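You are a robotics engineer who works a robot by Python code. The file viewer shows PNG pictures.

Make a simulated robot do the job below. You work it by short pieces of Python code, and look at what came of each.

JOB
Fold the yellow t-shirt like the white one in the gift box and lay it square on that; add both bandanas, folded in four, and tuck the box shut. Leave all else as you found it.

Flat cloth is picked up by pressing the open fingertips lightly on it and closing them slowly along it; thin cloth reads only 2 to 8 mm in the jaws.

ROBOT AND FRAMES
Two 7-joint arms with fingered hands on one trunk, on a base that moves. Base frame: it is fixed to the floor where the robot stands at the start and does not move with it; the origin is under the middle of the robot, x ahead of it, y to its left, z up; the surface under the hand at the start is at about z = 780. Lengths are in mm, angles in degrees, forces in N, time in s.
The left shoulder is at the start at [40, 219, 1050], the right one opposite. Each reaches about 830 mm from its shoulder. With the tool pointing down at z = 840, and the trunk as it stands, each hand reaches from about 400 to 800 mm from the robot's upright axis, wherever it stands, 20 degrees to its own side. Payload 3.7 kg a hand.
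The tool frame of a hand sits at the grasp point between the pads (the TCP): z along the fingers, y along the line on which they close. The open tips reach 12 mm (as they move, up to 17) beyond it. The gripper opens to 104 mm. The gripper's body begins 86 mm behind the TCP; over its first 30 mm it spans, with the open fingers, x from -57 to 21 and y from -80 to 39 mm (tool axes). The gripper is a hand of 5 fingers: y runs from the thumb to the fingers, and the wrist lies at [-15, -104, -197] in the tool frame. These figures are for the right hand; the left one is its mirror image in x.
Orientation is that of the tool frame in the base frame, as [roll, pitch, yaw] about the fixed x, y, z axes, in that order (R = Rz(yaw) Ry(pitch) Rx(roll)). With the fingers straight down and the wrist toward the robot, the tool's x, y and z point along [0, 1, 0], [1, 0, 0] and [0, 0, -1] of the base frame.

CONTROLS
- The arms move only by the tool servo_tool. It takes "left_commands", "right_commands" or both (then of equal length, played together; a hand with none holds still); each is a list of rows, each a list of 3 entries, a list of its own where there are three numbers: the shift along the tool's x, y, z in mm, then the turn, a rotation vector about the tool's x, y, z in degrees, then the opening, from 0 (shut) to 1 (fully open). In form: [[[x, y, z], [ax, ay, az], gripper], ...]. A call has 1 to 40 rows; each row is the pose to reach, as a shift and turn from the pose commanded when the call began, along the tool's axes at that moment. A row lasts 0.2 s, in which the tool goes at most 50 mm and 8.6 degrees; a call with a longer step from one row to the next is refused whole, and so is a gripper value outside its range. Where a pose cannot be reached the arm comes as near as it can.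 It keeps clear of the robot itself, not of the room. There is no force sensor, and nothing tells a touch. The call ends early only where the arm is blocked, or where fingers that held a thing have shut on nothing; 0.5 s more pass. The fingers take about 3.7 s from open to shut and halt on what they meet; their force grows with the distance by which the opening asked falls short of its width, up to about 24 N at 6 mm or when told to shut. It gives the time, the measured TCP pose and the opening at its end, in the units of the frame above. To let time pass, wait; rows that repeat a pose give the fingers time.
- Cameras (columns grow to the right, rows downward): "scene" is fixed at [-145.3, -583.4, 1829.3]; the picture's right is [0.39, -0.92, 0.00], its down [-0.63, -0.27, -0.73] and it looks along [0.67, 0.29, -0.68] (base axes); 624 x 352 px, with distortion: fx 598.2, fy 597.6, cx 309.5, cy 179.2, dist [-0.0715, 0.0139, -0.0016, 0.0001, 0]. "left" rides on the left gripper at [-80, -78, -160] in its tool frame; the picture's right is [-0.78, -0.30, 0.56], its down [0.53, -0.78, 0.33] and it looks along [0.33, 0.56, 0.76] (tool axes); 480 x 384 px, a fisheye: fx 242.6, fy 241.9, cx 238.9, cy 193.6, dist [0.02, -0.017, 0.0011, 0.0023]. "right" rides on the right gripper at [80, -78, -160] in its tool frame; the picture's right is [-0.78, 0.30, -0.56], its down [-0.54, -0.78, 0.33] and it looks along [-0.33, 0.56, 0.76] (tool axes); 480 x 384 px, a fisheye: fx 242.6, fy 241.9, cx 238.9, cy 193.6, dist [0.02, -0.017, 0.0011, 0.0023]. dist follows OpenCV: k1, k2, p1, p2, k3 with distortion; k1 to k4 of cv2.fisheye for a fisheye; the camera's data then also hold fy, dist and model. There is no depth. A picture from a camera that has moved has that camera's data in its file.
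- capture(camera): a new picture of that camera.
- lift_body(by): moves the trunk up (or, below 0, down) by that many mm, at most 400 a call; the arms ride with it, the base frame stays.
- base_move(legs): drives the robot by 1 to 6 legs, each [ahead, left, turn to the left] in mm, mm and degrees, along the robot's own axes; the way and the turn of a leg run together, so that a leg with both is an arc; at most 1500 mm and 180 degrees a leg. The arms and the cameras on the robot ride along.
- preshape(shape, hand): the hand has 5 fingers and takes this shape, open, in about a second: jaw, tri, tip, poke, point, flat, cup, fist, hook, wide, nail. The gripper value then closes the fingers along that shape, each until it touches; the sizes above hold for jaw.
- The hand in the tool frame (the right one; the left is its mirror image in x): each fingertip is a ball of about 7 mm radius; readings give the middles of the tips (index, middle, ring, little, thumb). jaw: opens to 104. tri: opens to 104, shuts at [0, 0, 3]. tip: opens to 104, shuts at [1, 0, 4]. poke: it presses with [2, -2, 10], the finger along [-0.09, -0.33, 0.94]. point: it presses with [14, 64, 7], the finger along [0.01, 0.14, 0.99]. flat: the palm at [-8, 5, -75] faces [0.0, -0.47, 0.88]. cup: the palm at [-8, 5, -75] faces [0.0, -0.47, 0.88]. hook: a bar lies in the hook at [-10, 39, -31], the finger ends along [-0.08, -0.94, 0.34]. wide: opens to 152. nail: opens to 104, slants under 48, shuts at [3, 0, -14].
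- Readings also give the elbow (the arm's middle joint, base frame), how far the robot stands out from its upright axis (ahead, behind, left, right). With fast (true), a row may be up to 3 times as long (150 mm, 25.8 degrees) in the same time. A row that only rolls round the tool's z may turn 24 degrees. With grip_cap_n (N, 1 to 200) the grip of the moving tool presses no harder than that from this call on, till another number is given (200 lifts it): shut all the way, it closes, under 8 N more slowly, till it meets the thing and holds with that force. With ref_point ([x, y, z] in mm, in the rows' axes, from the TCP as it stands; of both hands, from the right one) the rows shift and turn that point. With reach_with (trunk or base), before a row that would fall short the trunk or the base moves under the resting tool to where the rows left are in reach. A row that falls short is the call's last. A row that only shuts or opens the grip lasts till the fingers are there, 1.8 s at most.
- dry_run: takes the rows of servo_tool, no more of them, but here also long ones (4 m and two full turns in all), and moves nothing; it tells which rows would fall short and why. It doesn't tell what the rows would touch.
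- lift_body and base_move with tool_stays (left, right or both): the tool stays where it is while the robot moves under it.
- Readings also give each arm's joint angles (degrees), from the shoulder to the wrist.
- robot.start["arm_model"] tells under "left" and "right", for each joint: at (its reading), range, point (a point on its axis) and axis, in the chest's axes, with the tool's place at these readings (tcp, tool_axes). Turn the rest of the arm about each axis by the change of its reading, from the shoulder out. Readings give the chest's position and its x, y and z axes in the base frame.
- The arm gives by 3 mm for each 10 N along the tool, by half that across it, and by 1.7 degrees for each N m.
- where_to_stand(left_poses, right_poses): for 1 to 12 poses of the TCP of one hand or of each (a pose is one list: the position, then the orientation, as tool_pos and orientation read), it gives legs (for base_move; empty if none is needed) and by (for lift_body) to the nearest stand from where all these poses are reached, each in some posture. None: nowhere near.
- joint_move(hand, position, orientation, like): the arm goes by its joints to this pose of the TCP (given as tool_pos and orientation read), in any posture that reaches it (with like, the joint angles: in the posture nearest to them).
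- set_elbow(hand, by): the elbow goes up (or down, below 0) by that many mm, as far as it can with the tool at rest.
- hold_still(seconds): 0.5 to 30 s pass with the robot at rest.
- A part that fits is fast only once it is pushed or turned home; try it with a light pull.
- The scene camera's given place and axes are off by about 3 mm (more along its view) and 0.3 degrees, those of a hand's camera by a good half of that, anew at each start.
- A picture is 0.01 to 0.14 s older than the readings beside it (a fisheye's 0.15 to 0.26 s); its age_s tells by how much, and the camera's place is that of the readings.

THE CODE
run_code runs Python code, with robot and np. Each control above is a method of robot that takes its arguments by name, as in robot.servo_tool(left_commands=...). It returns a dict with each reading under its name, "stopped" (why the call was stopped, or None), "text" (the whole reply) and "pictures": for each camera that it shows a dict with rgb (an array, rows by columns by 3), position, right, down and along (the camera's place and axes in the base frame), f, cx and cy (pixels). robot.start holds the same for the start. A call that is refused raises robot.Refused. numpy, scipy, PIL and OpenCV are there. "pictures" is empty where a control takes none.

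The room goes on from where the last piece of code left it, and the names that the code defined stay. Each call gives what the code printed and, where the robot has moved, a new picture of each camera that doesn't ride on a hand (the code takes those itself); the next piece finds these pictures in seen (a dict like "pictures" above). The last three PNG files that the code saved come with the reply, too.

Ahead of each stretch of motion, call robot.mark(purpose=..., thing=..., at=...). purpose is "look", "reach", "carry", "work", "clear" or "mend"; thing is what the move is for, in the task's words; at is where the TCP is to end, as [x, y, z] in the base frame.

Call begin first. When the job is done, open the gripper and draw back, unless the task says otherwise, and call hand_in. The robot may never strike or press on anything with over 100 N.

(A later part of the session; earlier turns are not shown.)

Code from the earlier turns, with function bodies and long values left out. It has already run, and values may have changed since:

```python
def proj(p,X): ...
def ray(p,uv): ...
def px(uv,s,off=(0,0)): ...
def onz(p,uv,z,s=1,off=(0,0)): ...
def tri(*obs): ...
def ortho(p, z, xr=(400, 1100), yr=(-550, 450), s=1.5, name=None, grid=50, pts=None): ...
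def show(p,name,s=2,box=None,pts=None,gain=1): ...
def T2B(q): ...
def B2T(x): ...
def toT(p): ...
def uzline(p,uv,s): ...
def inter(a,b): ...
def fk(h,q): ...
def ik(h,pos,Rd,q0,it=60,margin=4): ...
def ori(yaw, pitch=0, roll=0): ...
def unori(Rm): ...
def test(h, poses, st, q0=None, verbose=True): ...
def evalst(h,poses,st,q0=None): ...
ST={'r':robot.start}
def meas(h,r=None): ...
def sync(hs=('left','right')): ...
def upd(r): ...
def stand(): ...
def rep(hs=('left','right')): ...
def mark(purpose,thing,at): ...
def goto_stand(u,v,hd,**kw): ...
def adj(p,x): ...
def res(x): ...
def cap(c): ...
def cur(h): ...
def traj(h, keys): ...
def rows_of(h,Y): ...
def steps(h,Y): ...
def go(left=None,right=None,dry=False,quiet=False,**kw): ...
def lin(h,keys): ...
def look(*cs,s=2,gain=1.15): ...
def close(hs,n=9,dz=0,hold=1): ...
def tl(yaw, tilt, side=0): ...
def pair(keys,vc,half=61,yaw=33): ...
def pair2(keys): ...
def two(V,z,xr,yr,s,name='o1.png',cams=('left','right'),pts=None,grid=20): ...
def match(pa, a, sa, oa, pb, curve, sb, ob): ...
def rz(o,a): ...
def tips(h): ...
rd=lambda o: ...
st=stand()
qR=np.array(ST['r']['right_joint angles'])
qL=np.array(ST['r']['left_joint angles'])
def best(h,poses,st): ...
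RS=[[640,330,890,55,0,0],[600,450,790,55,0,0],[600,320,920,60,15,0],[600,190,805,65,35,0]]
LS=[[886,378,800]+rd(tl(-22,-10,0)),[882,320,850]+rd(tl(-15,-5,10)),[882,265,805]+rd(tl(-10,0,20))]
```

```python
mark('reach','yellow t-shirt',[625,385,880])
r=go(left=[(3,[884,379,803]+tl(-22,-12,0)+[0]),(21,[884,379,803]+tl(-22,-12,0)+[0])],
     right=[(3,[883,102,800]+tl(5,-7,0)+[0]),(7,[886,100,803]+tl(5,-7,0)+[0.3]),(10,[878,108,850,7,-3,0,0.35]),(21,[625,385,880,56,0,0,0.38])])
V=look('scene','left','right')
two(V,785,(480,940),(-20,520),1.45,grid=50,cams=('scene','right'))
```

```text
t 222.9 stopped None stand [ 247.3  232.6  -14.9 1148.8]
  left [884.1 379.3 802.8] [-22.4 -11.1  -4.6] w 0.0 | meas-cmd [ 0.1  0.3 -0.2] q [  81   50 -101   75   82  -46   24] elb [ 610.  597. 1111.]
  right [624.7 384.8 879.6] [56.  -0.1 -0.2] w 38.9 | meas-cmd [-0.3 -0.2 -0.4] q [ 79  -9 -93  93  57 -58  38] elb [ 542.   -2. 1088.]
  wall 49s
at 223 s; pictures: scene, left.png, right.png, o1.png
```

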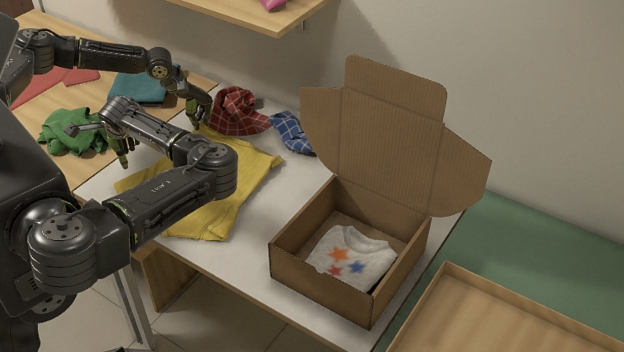

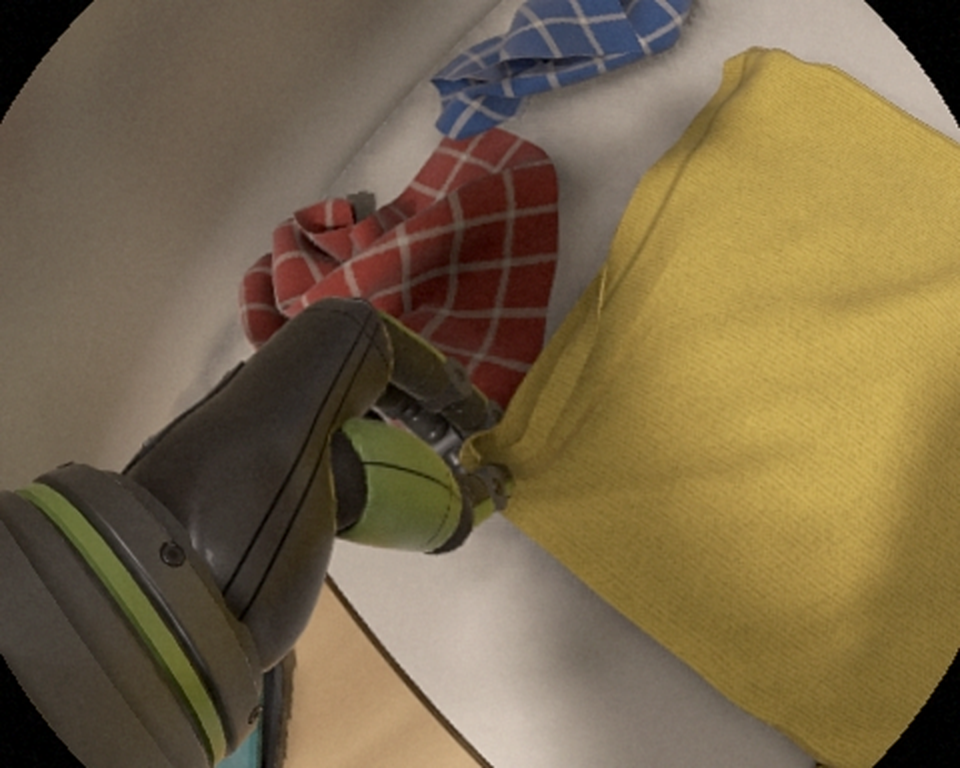

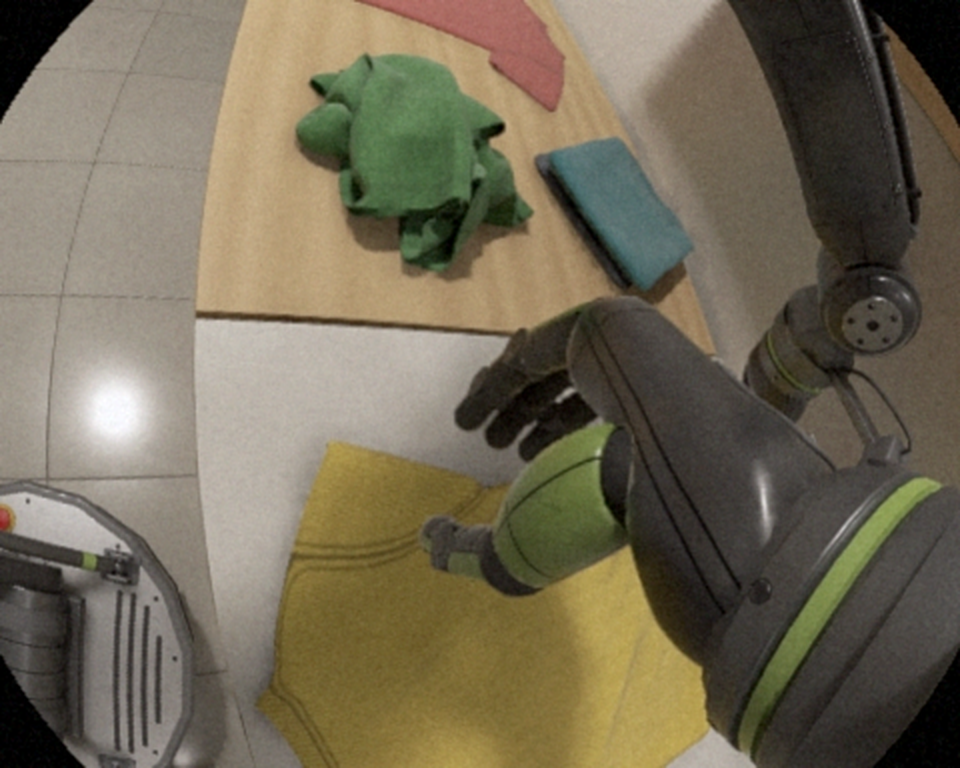

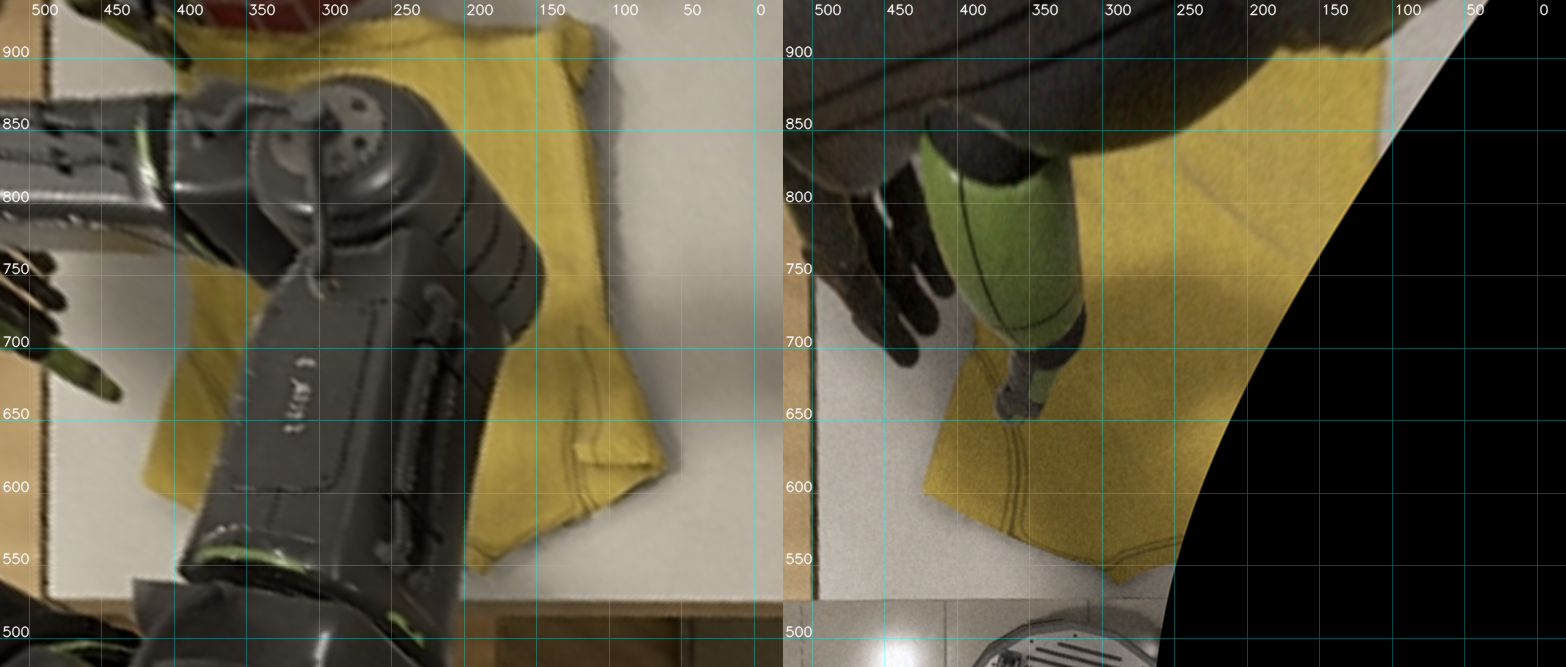

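```python
mark('reach','yellow t-shirt',[613,401,791])
r=go(right=[(3,[615,400,815,66,0,0,0.38]),(5,[613,401,791,68,0,0,0.38])])
def shut(hs,n=6,dz=0,**kw):
    a={}
    for h in hs:
        c=cur(h); e=c.copy(); e[6]=0; e[2]+=dz
        a[h]=lin(h,[(n,e)])
    r=go(**a,**kw)
    for h in hs: print(h,r[h+'_fingertips'])
    return r
r=shut(['right'],7,0.5)
V=look('right')
```

```text
t 224.4 stopped None stand [ 247.3  232.6  -14.9 1149. ]
  right [613.3 402.  795.8] [67.9  0.1 -0.3] w 39.9 | meas-cmd [0.3 1.  4.8] q [ 62 -10 -92  83  53 -54  14] elb [ 514.   14. 1005.]
  wall 18s
t 226.9 stopped None stand [ 247.3  232.6  -14.9 1148.9]
  right [612.9 401.6 794.6] [67.9  0.3 -0.2] w 13.9 | meas-cmd [-0.1  0.6  3.1] q [ 62 -10 -92  83  53 -53  15] elb [ 513.   13. 1004.]
  wall 41s
right [[6.4, 11.3, 2.6], [-10.8, 12.3, 3.0], [-27.1, 10.0, 0.9], [-42.5, 10.5, -11.8], [0.8, -8.2, 2.1]]
at 227 s; pictures: scene, right.png
```

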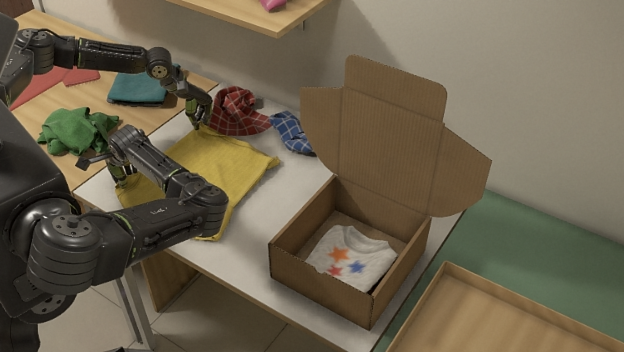

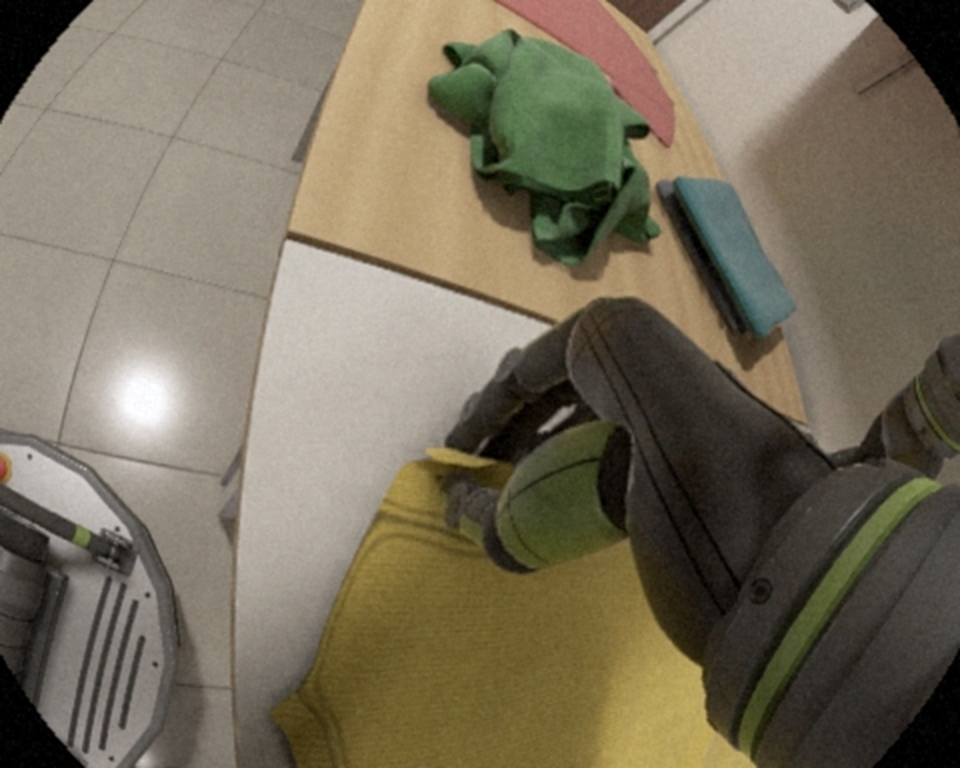

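```python
V=look('scene','left','right')
two(V,785,(480,940),(-20,520),1.45,grid=50,cams=('scene','right'))
print(onz(V['right'],(272,712),785,2))
ortho(V['left'],785,(700,960),(60,440),3,name='a.png',grid=20);
```

```text
[539.68829354 311.36821442 785.        ]
at 228 s; pictures: right.png, o1.png, a.png
```

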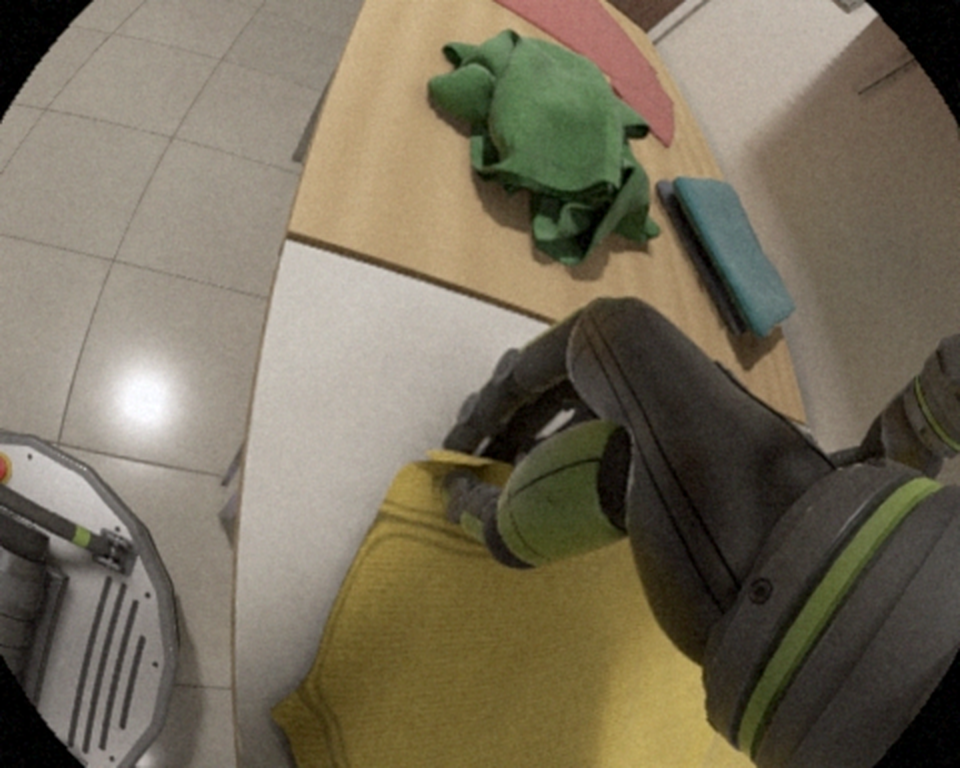

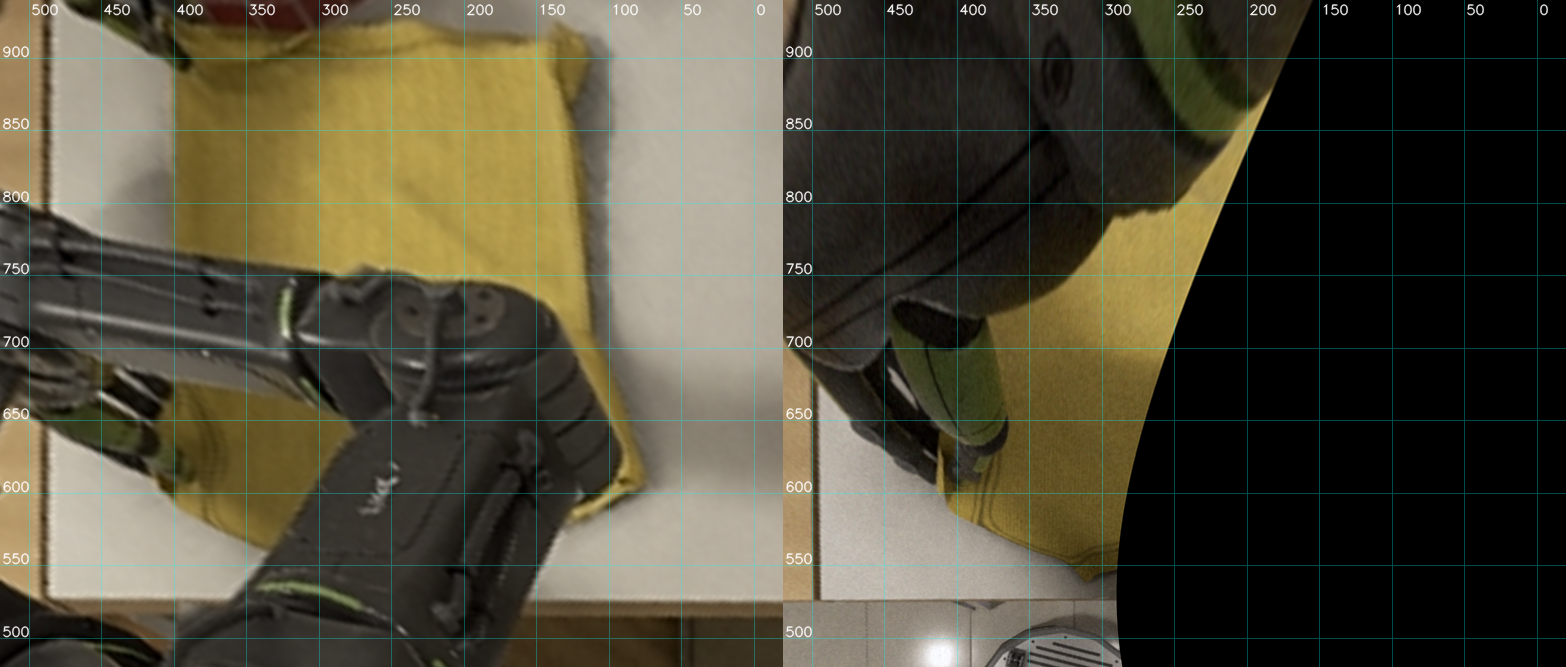

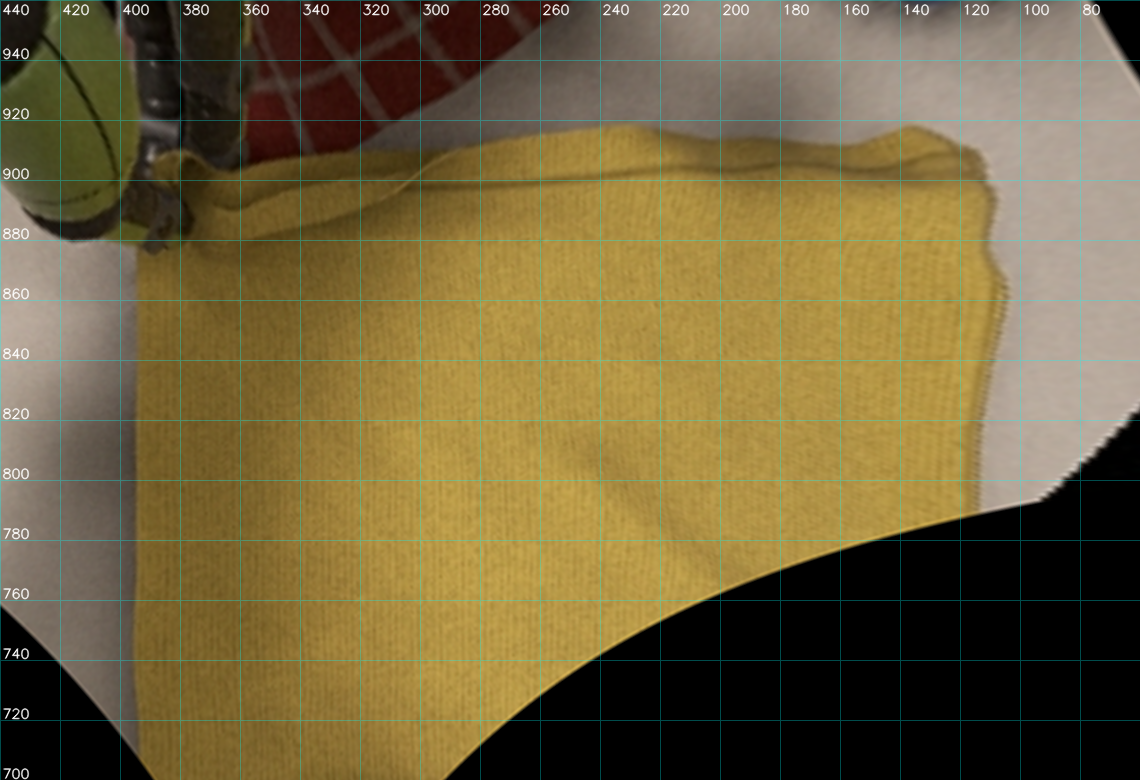

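```python
mark('work','yellow t-shirt',[610,292,808])
r=go(left=[(3,[884,358,832]+tl(-20,-10,4)+[0]),(6,[885,320,838]+tl(-14,-6,14)+[0]),(10,[886,281,808]+tl(-8,-4,26)+[0])],
     right=[(3,[612,381,826,69,2,0,0]),(6,[610,338,838,72,14,0,0]),(10,[608,291,808,76,30,0,0])])
V=look('scene','left','right')
two(V,790,(480,940),(-20,520),1.45,grid=50,cams=('left','right'))
```

```text
t 230.7 stopped None stand [ 247.3  232.6  -14.9 1148.8]
  left [886.3 281.4 808.4] [-5.6 -7.1 25.5] w 0.0 | meas-cmd [0.3 0.4 0.4] q [  86   21 -112   70   54  -73   62] elb [ 658.  452. 1120.]
  right [607.9 290.6 808.2] [76.2 29.8 -0.1] w 3.0 | meas-cmd [-0.1 -0.4  0.2] q [ 59  22 -96 101  87 -14 -31] elb [ 455. -156.  994.]
  wall 52s
at 231 s; pictures: scene, left.png, right.png, o1.png
```

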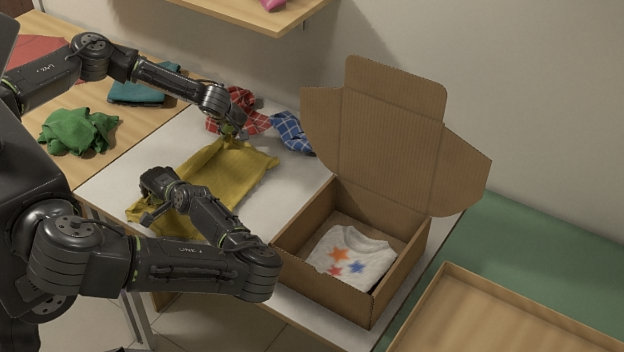

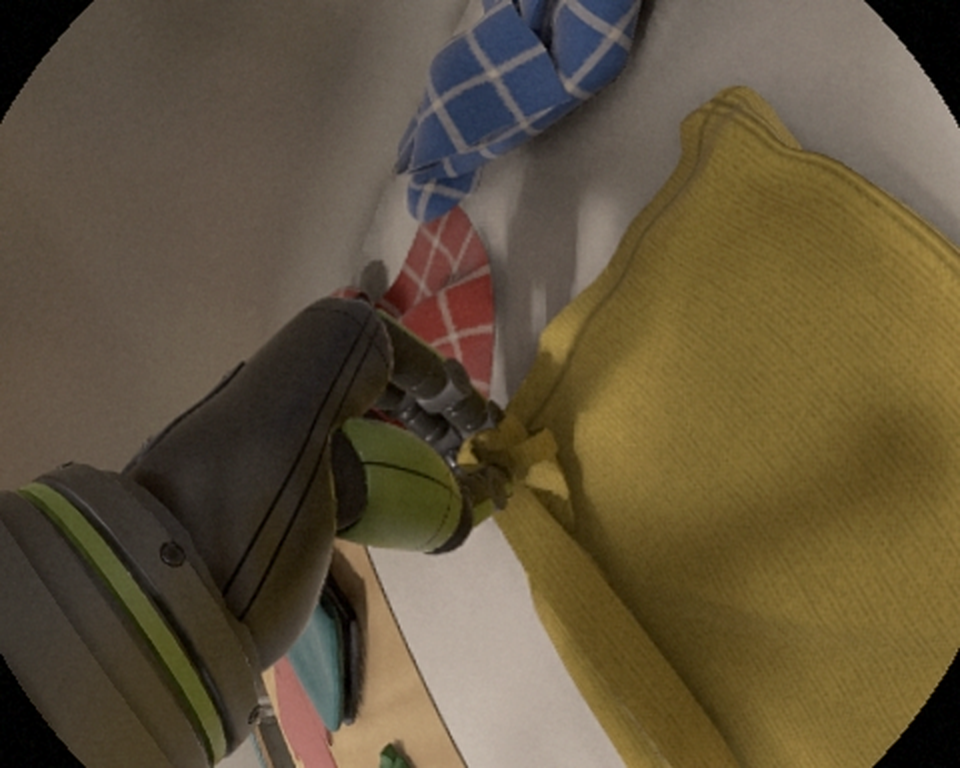

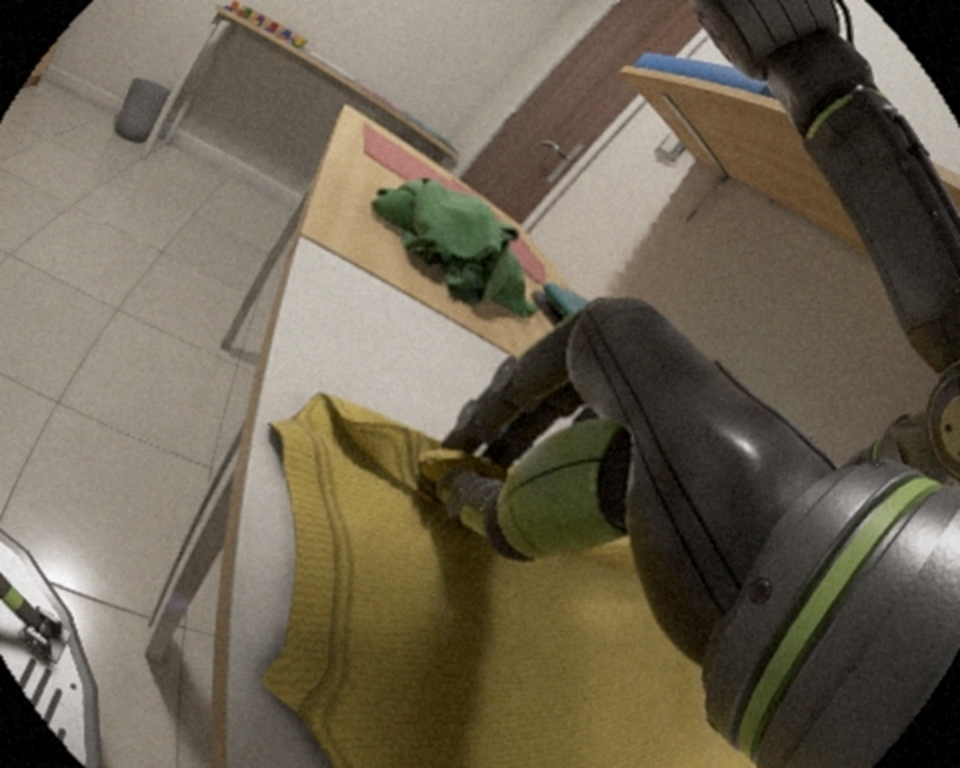

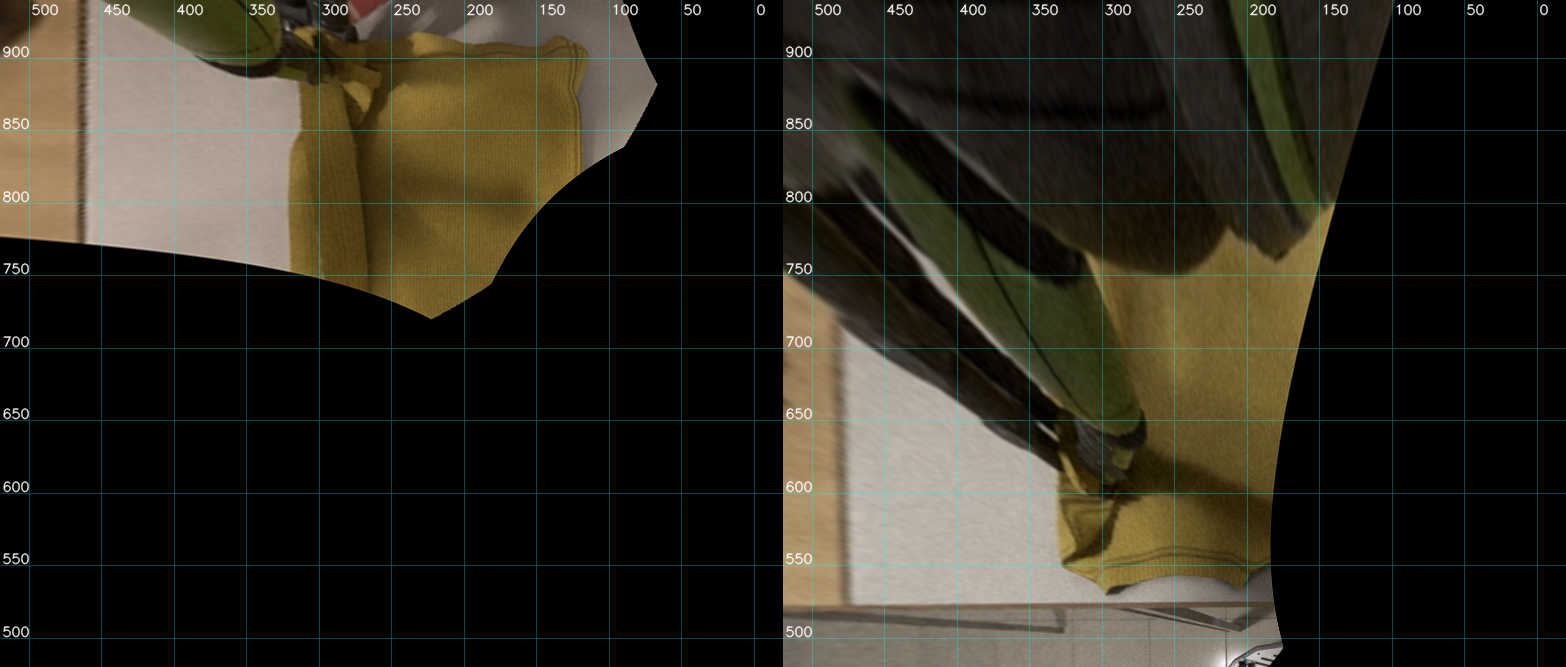

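```python
show(V['scene'],'a.png',8,(110,115,300,255),gain=1.2)
ortho(V['scene'],788,(500,940),(40,400),2.6,name='o1.png',grid=20);
L,Rr,S=V['left'],V['right'],V['scene']
print('collar tips',onz(Rr,(271,425),790,2).round(),onz(Rr,(264,682),786,2).round(),'fold',onz(Rr,(320,394),795,2).round())
```

```text
collar tips [531. 297. 790.] [536. 206. 786.] fold [548. 320. 795.]
at 231 s; pictures: a.png, o1.png
```

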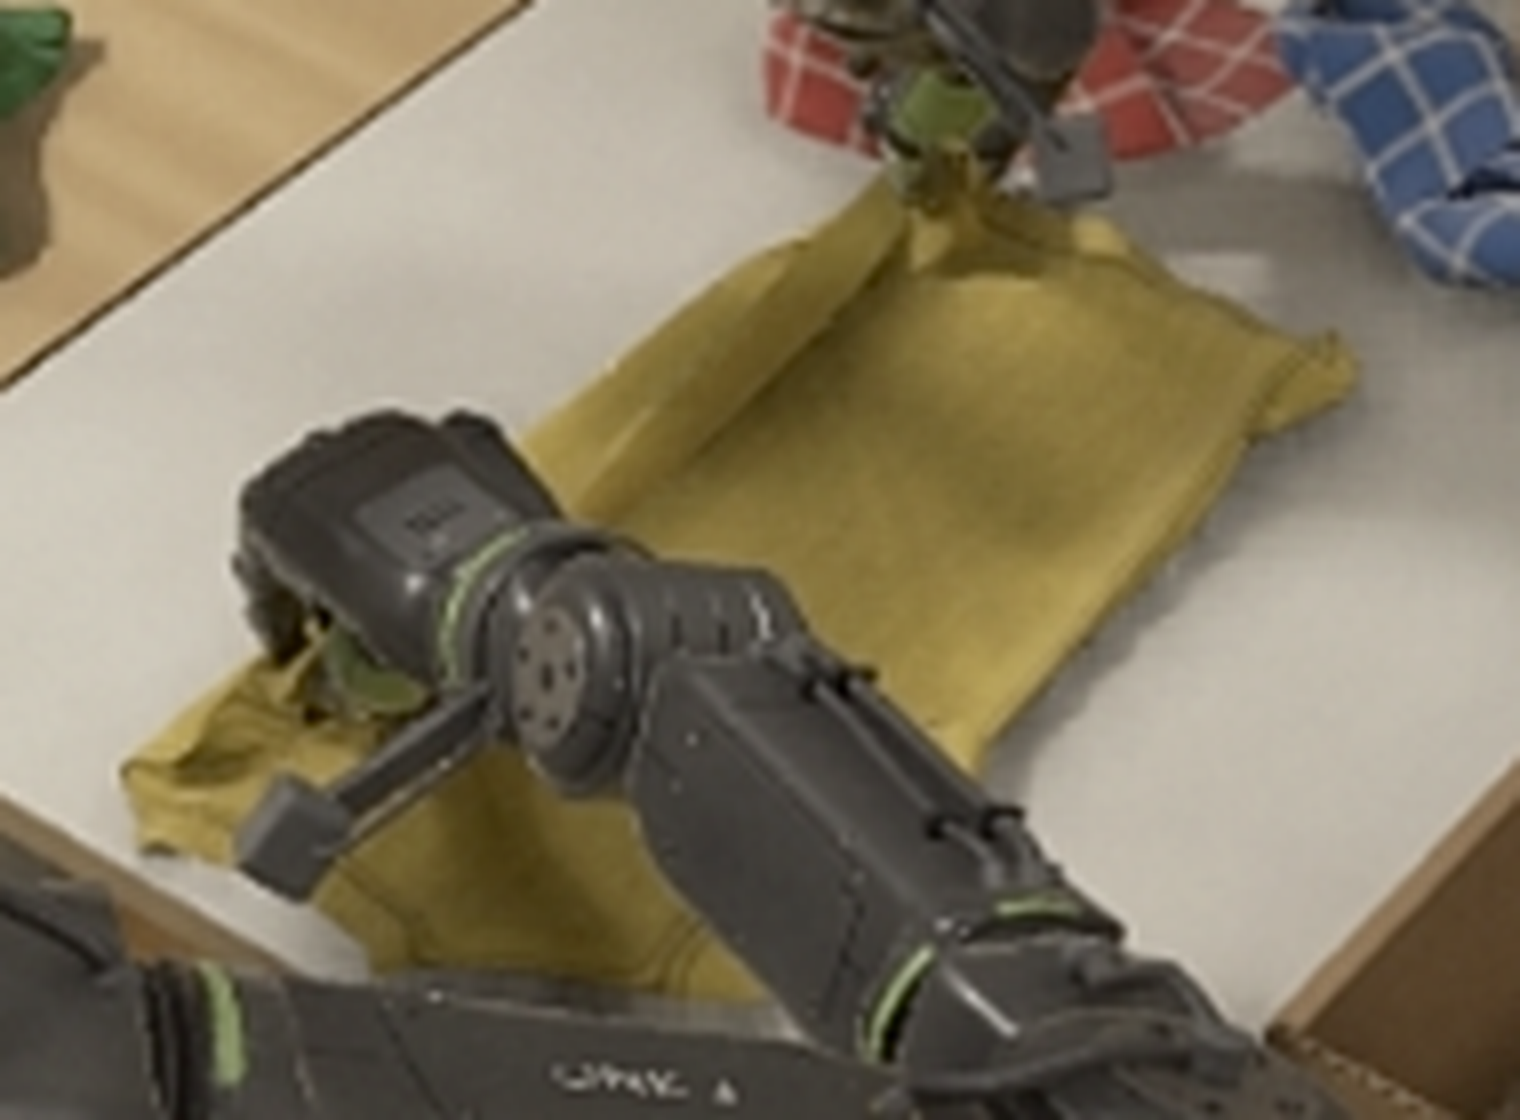

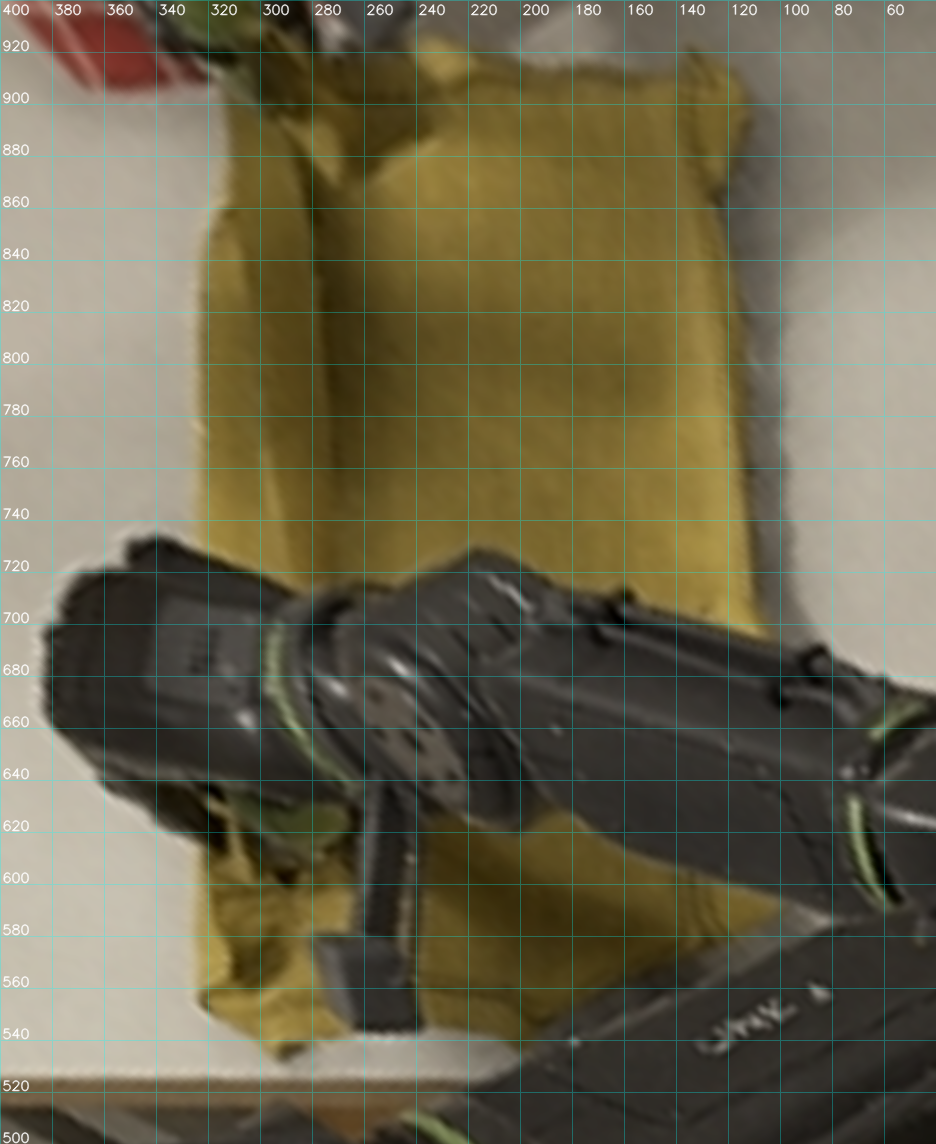

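```python
mark('work','yellow t-shirt',[608,288,812])
r=go(left=[(4,[886,305,848]+tl(-8,-4,42)+[0]),(8,[887,281,820]+tl(-8,-4,46)+[0])],
     right=[(4,[608,308,853,78,43,0,0]),(8,[607,285,818,80,46,0,0])])
V=look('scene','left','right')
show(V['scene'],'a.png',8,(110,115,300,255),gain=1.2)
```

```text
t 232.8 stopped None stand [ 247.3  232.6  -14.9 1149.5]
  left [887.7 280.7 819.9] [-2.8 -8.5 45.6] w 0.0 | meas-cmd [ 0.7 -0.3 -0.1] q [  84    8 -118   56   55  -85   53] elb [ 653.  376. 1111.]
  right [606.7 284.7 818.5] [79.7 45.9  0.1] w 2.6 | meas-cmd [-0.3 -0.3  0.5] q [ 34  22 -68  94 119 -32 -82] elb [ 375. -136.  906.]
  wall 32s
at 233 s; pictures: scene, left.png, right.png, a.png
```

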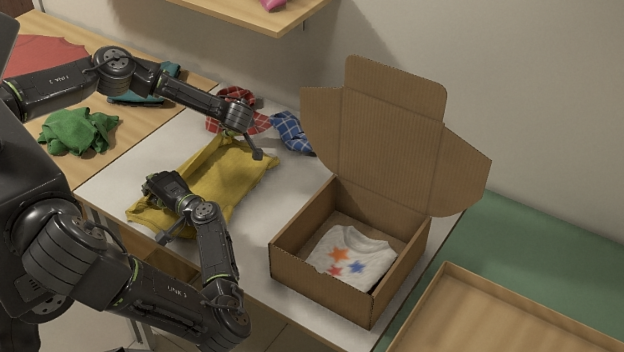

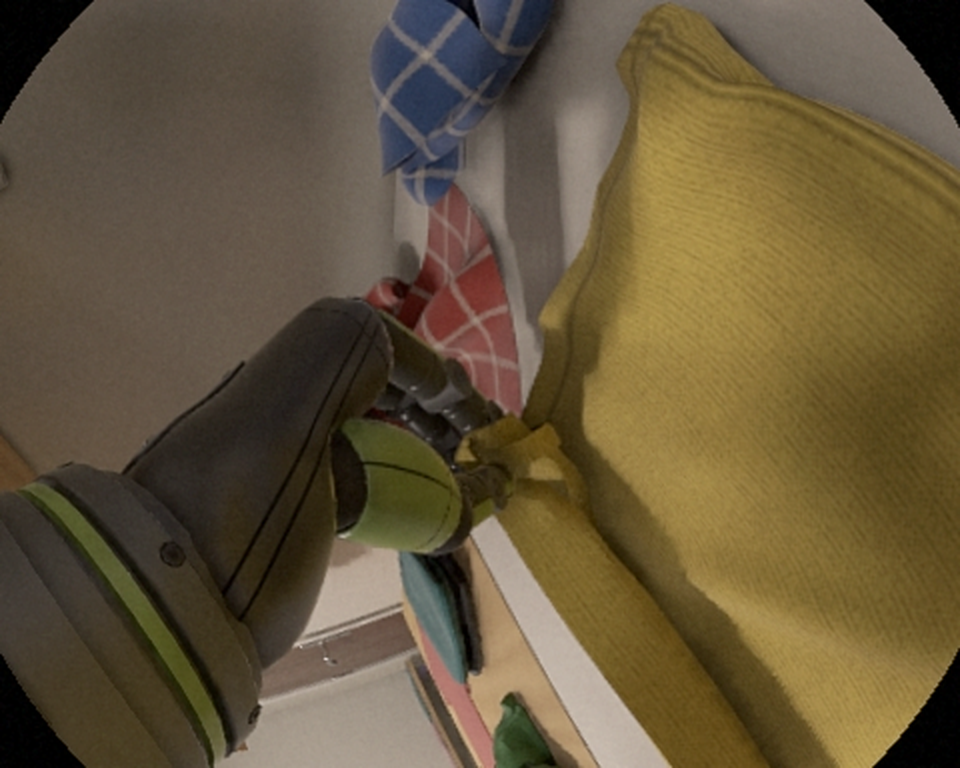

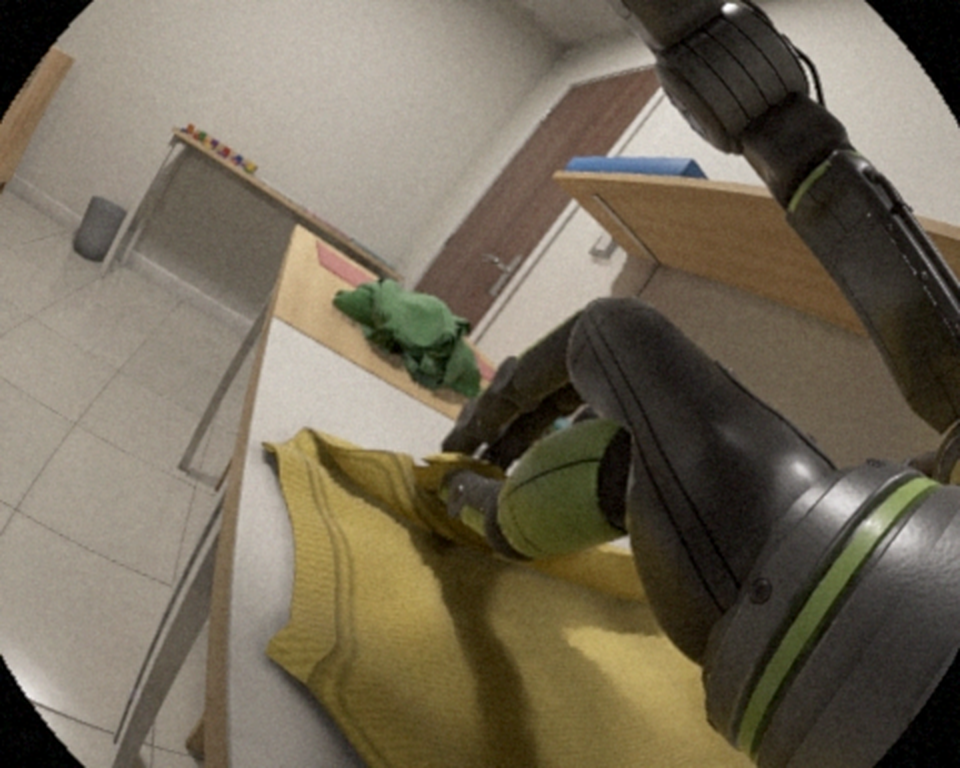

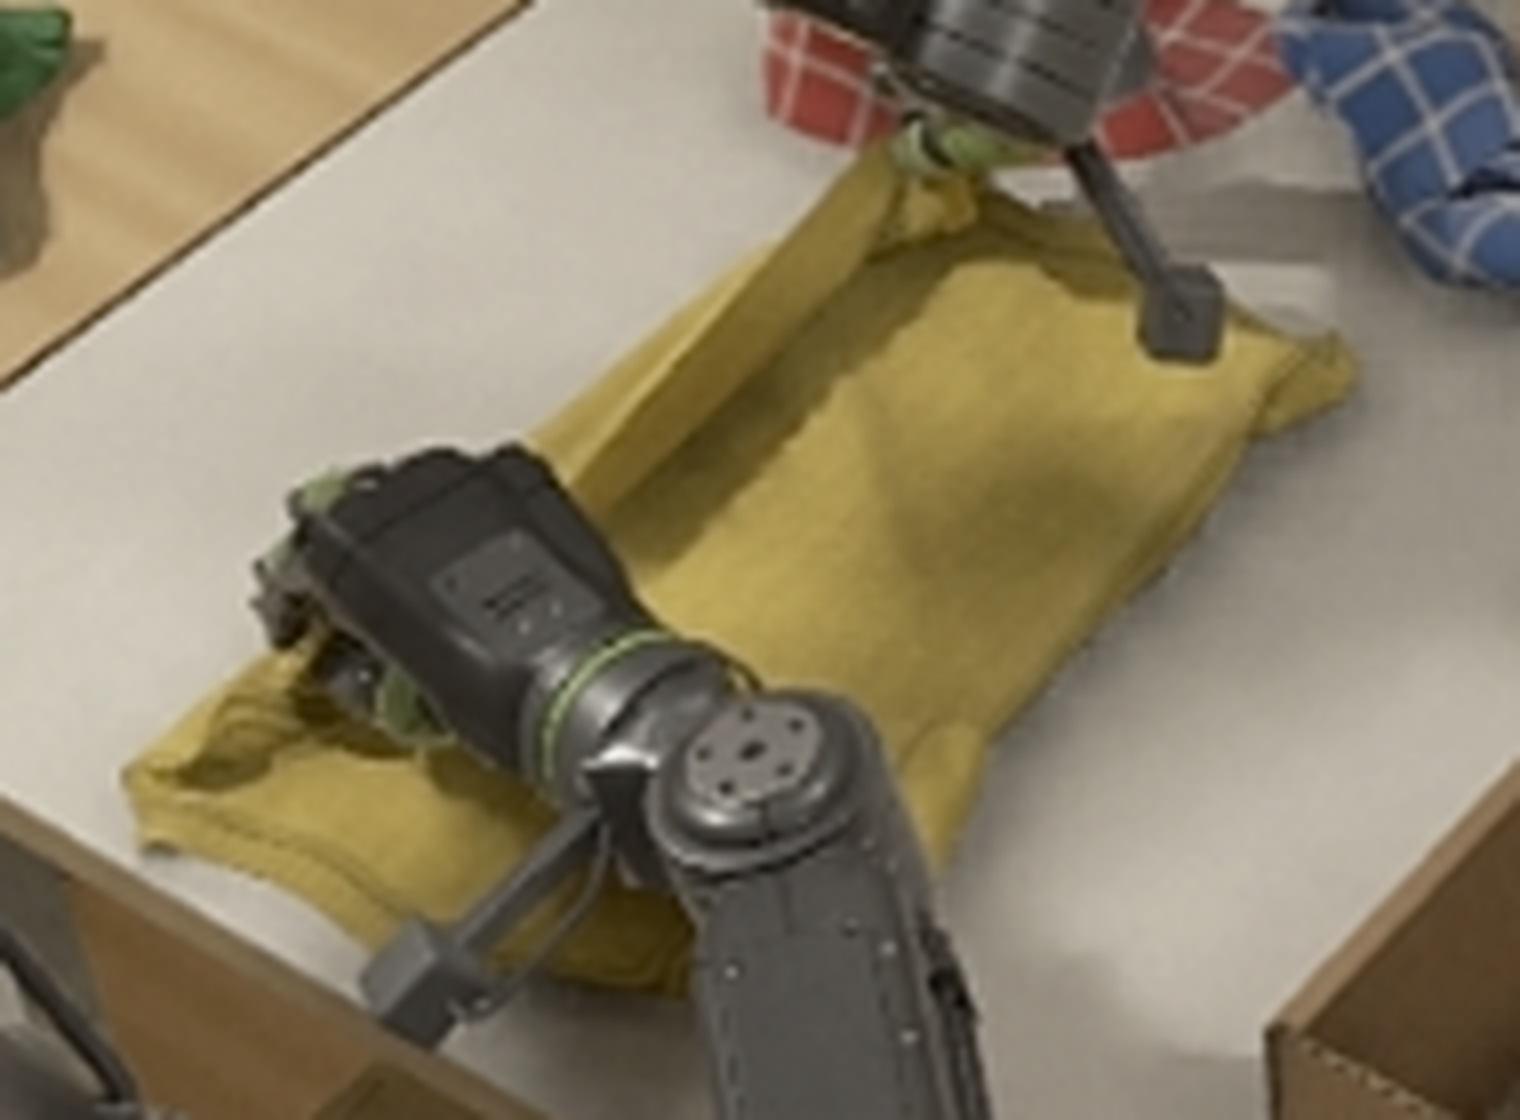

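```python
r=go(left=[(5,[887,335,868]+tl(-10,-4,30)+[0])],right=[(5,[607,338,872,76,30,0,0])])
V=look('scene','left','right')
show(V['scene'],'a.png',8,(110,105,300,255),gain=1.2)
```

```text
t 234.5 stopped None stand [ 247.3  232.6  -14.9 1149.5]
  left [887.8 335.6 868.5] [-6.8 -8.6 29.4] w 0.0 | meas-cmd [0.8 0.6 0.5] q [  93   30 -112   79   57  -78   55] elb [ 653.  498. 1158.]
  right [607.2 337.7 872.4] [75.9 30.1  0.2] w 2.6 | meas-cmd [ 0.2 -0.3  0.4] q [ 63  16 -91 105  64 -21  -2] elb [ 481. -128. 1009.]
  wall 24s
at 235 s; pictures: scene, left.png, right.png, a.png
```

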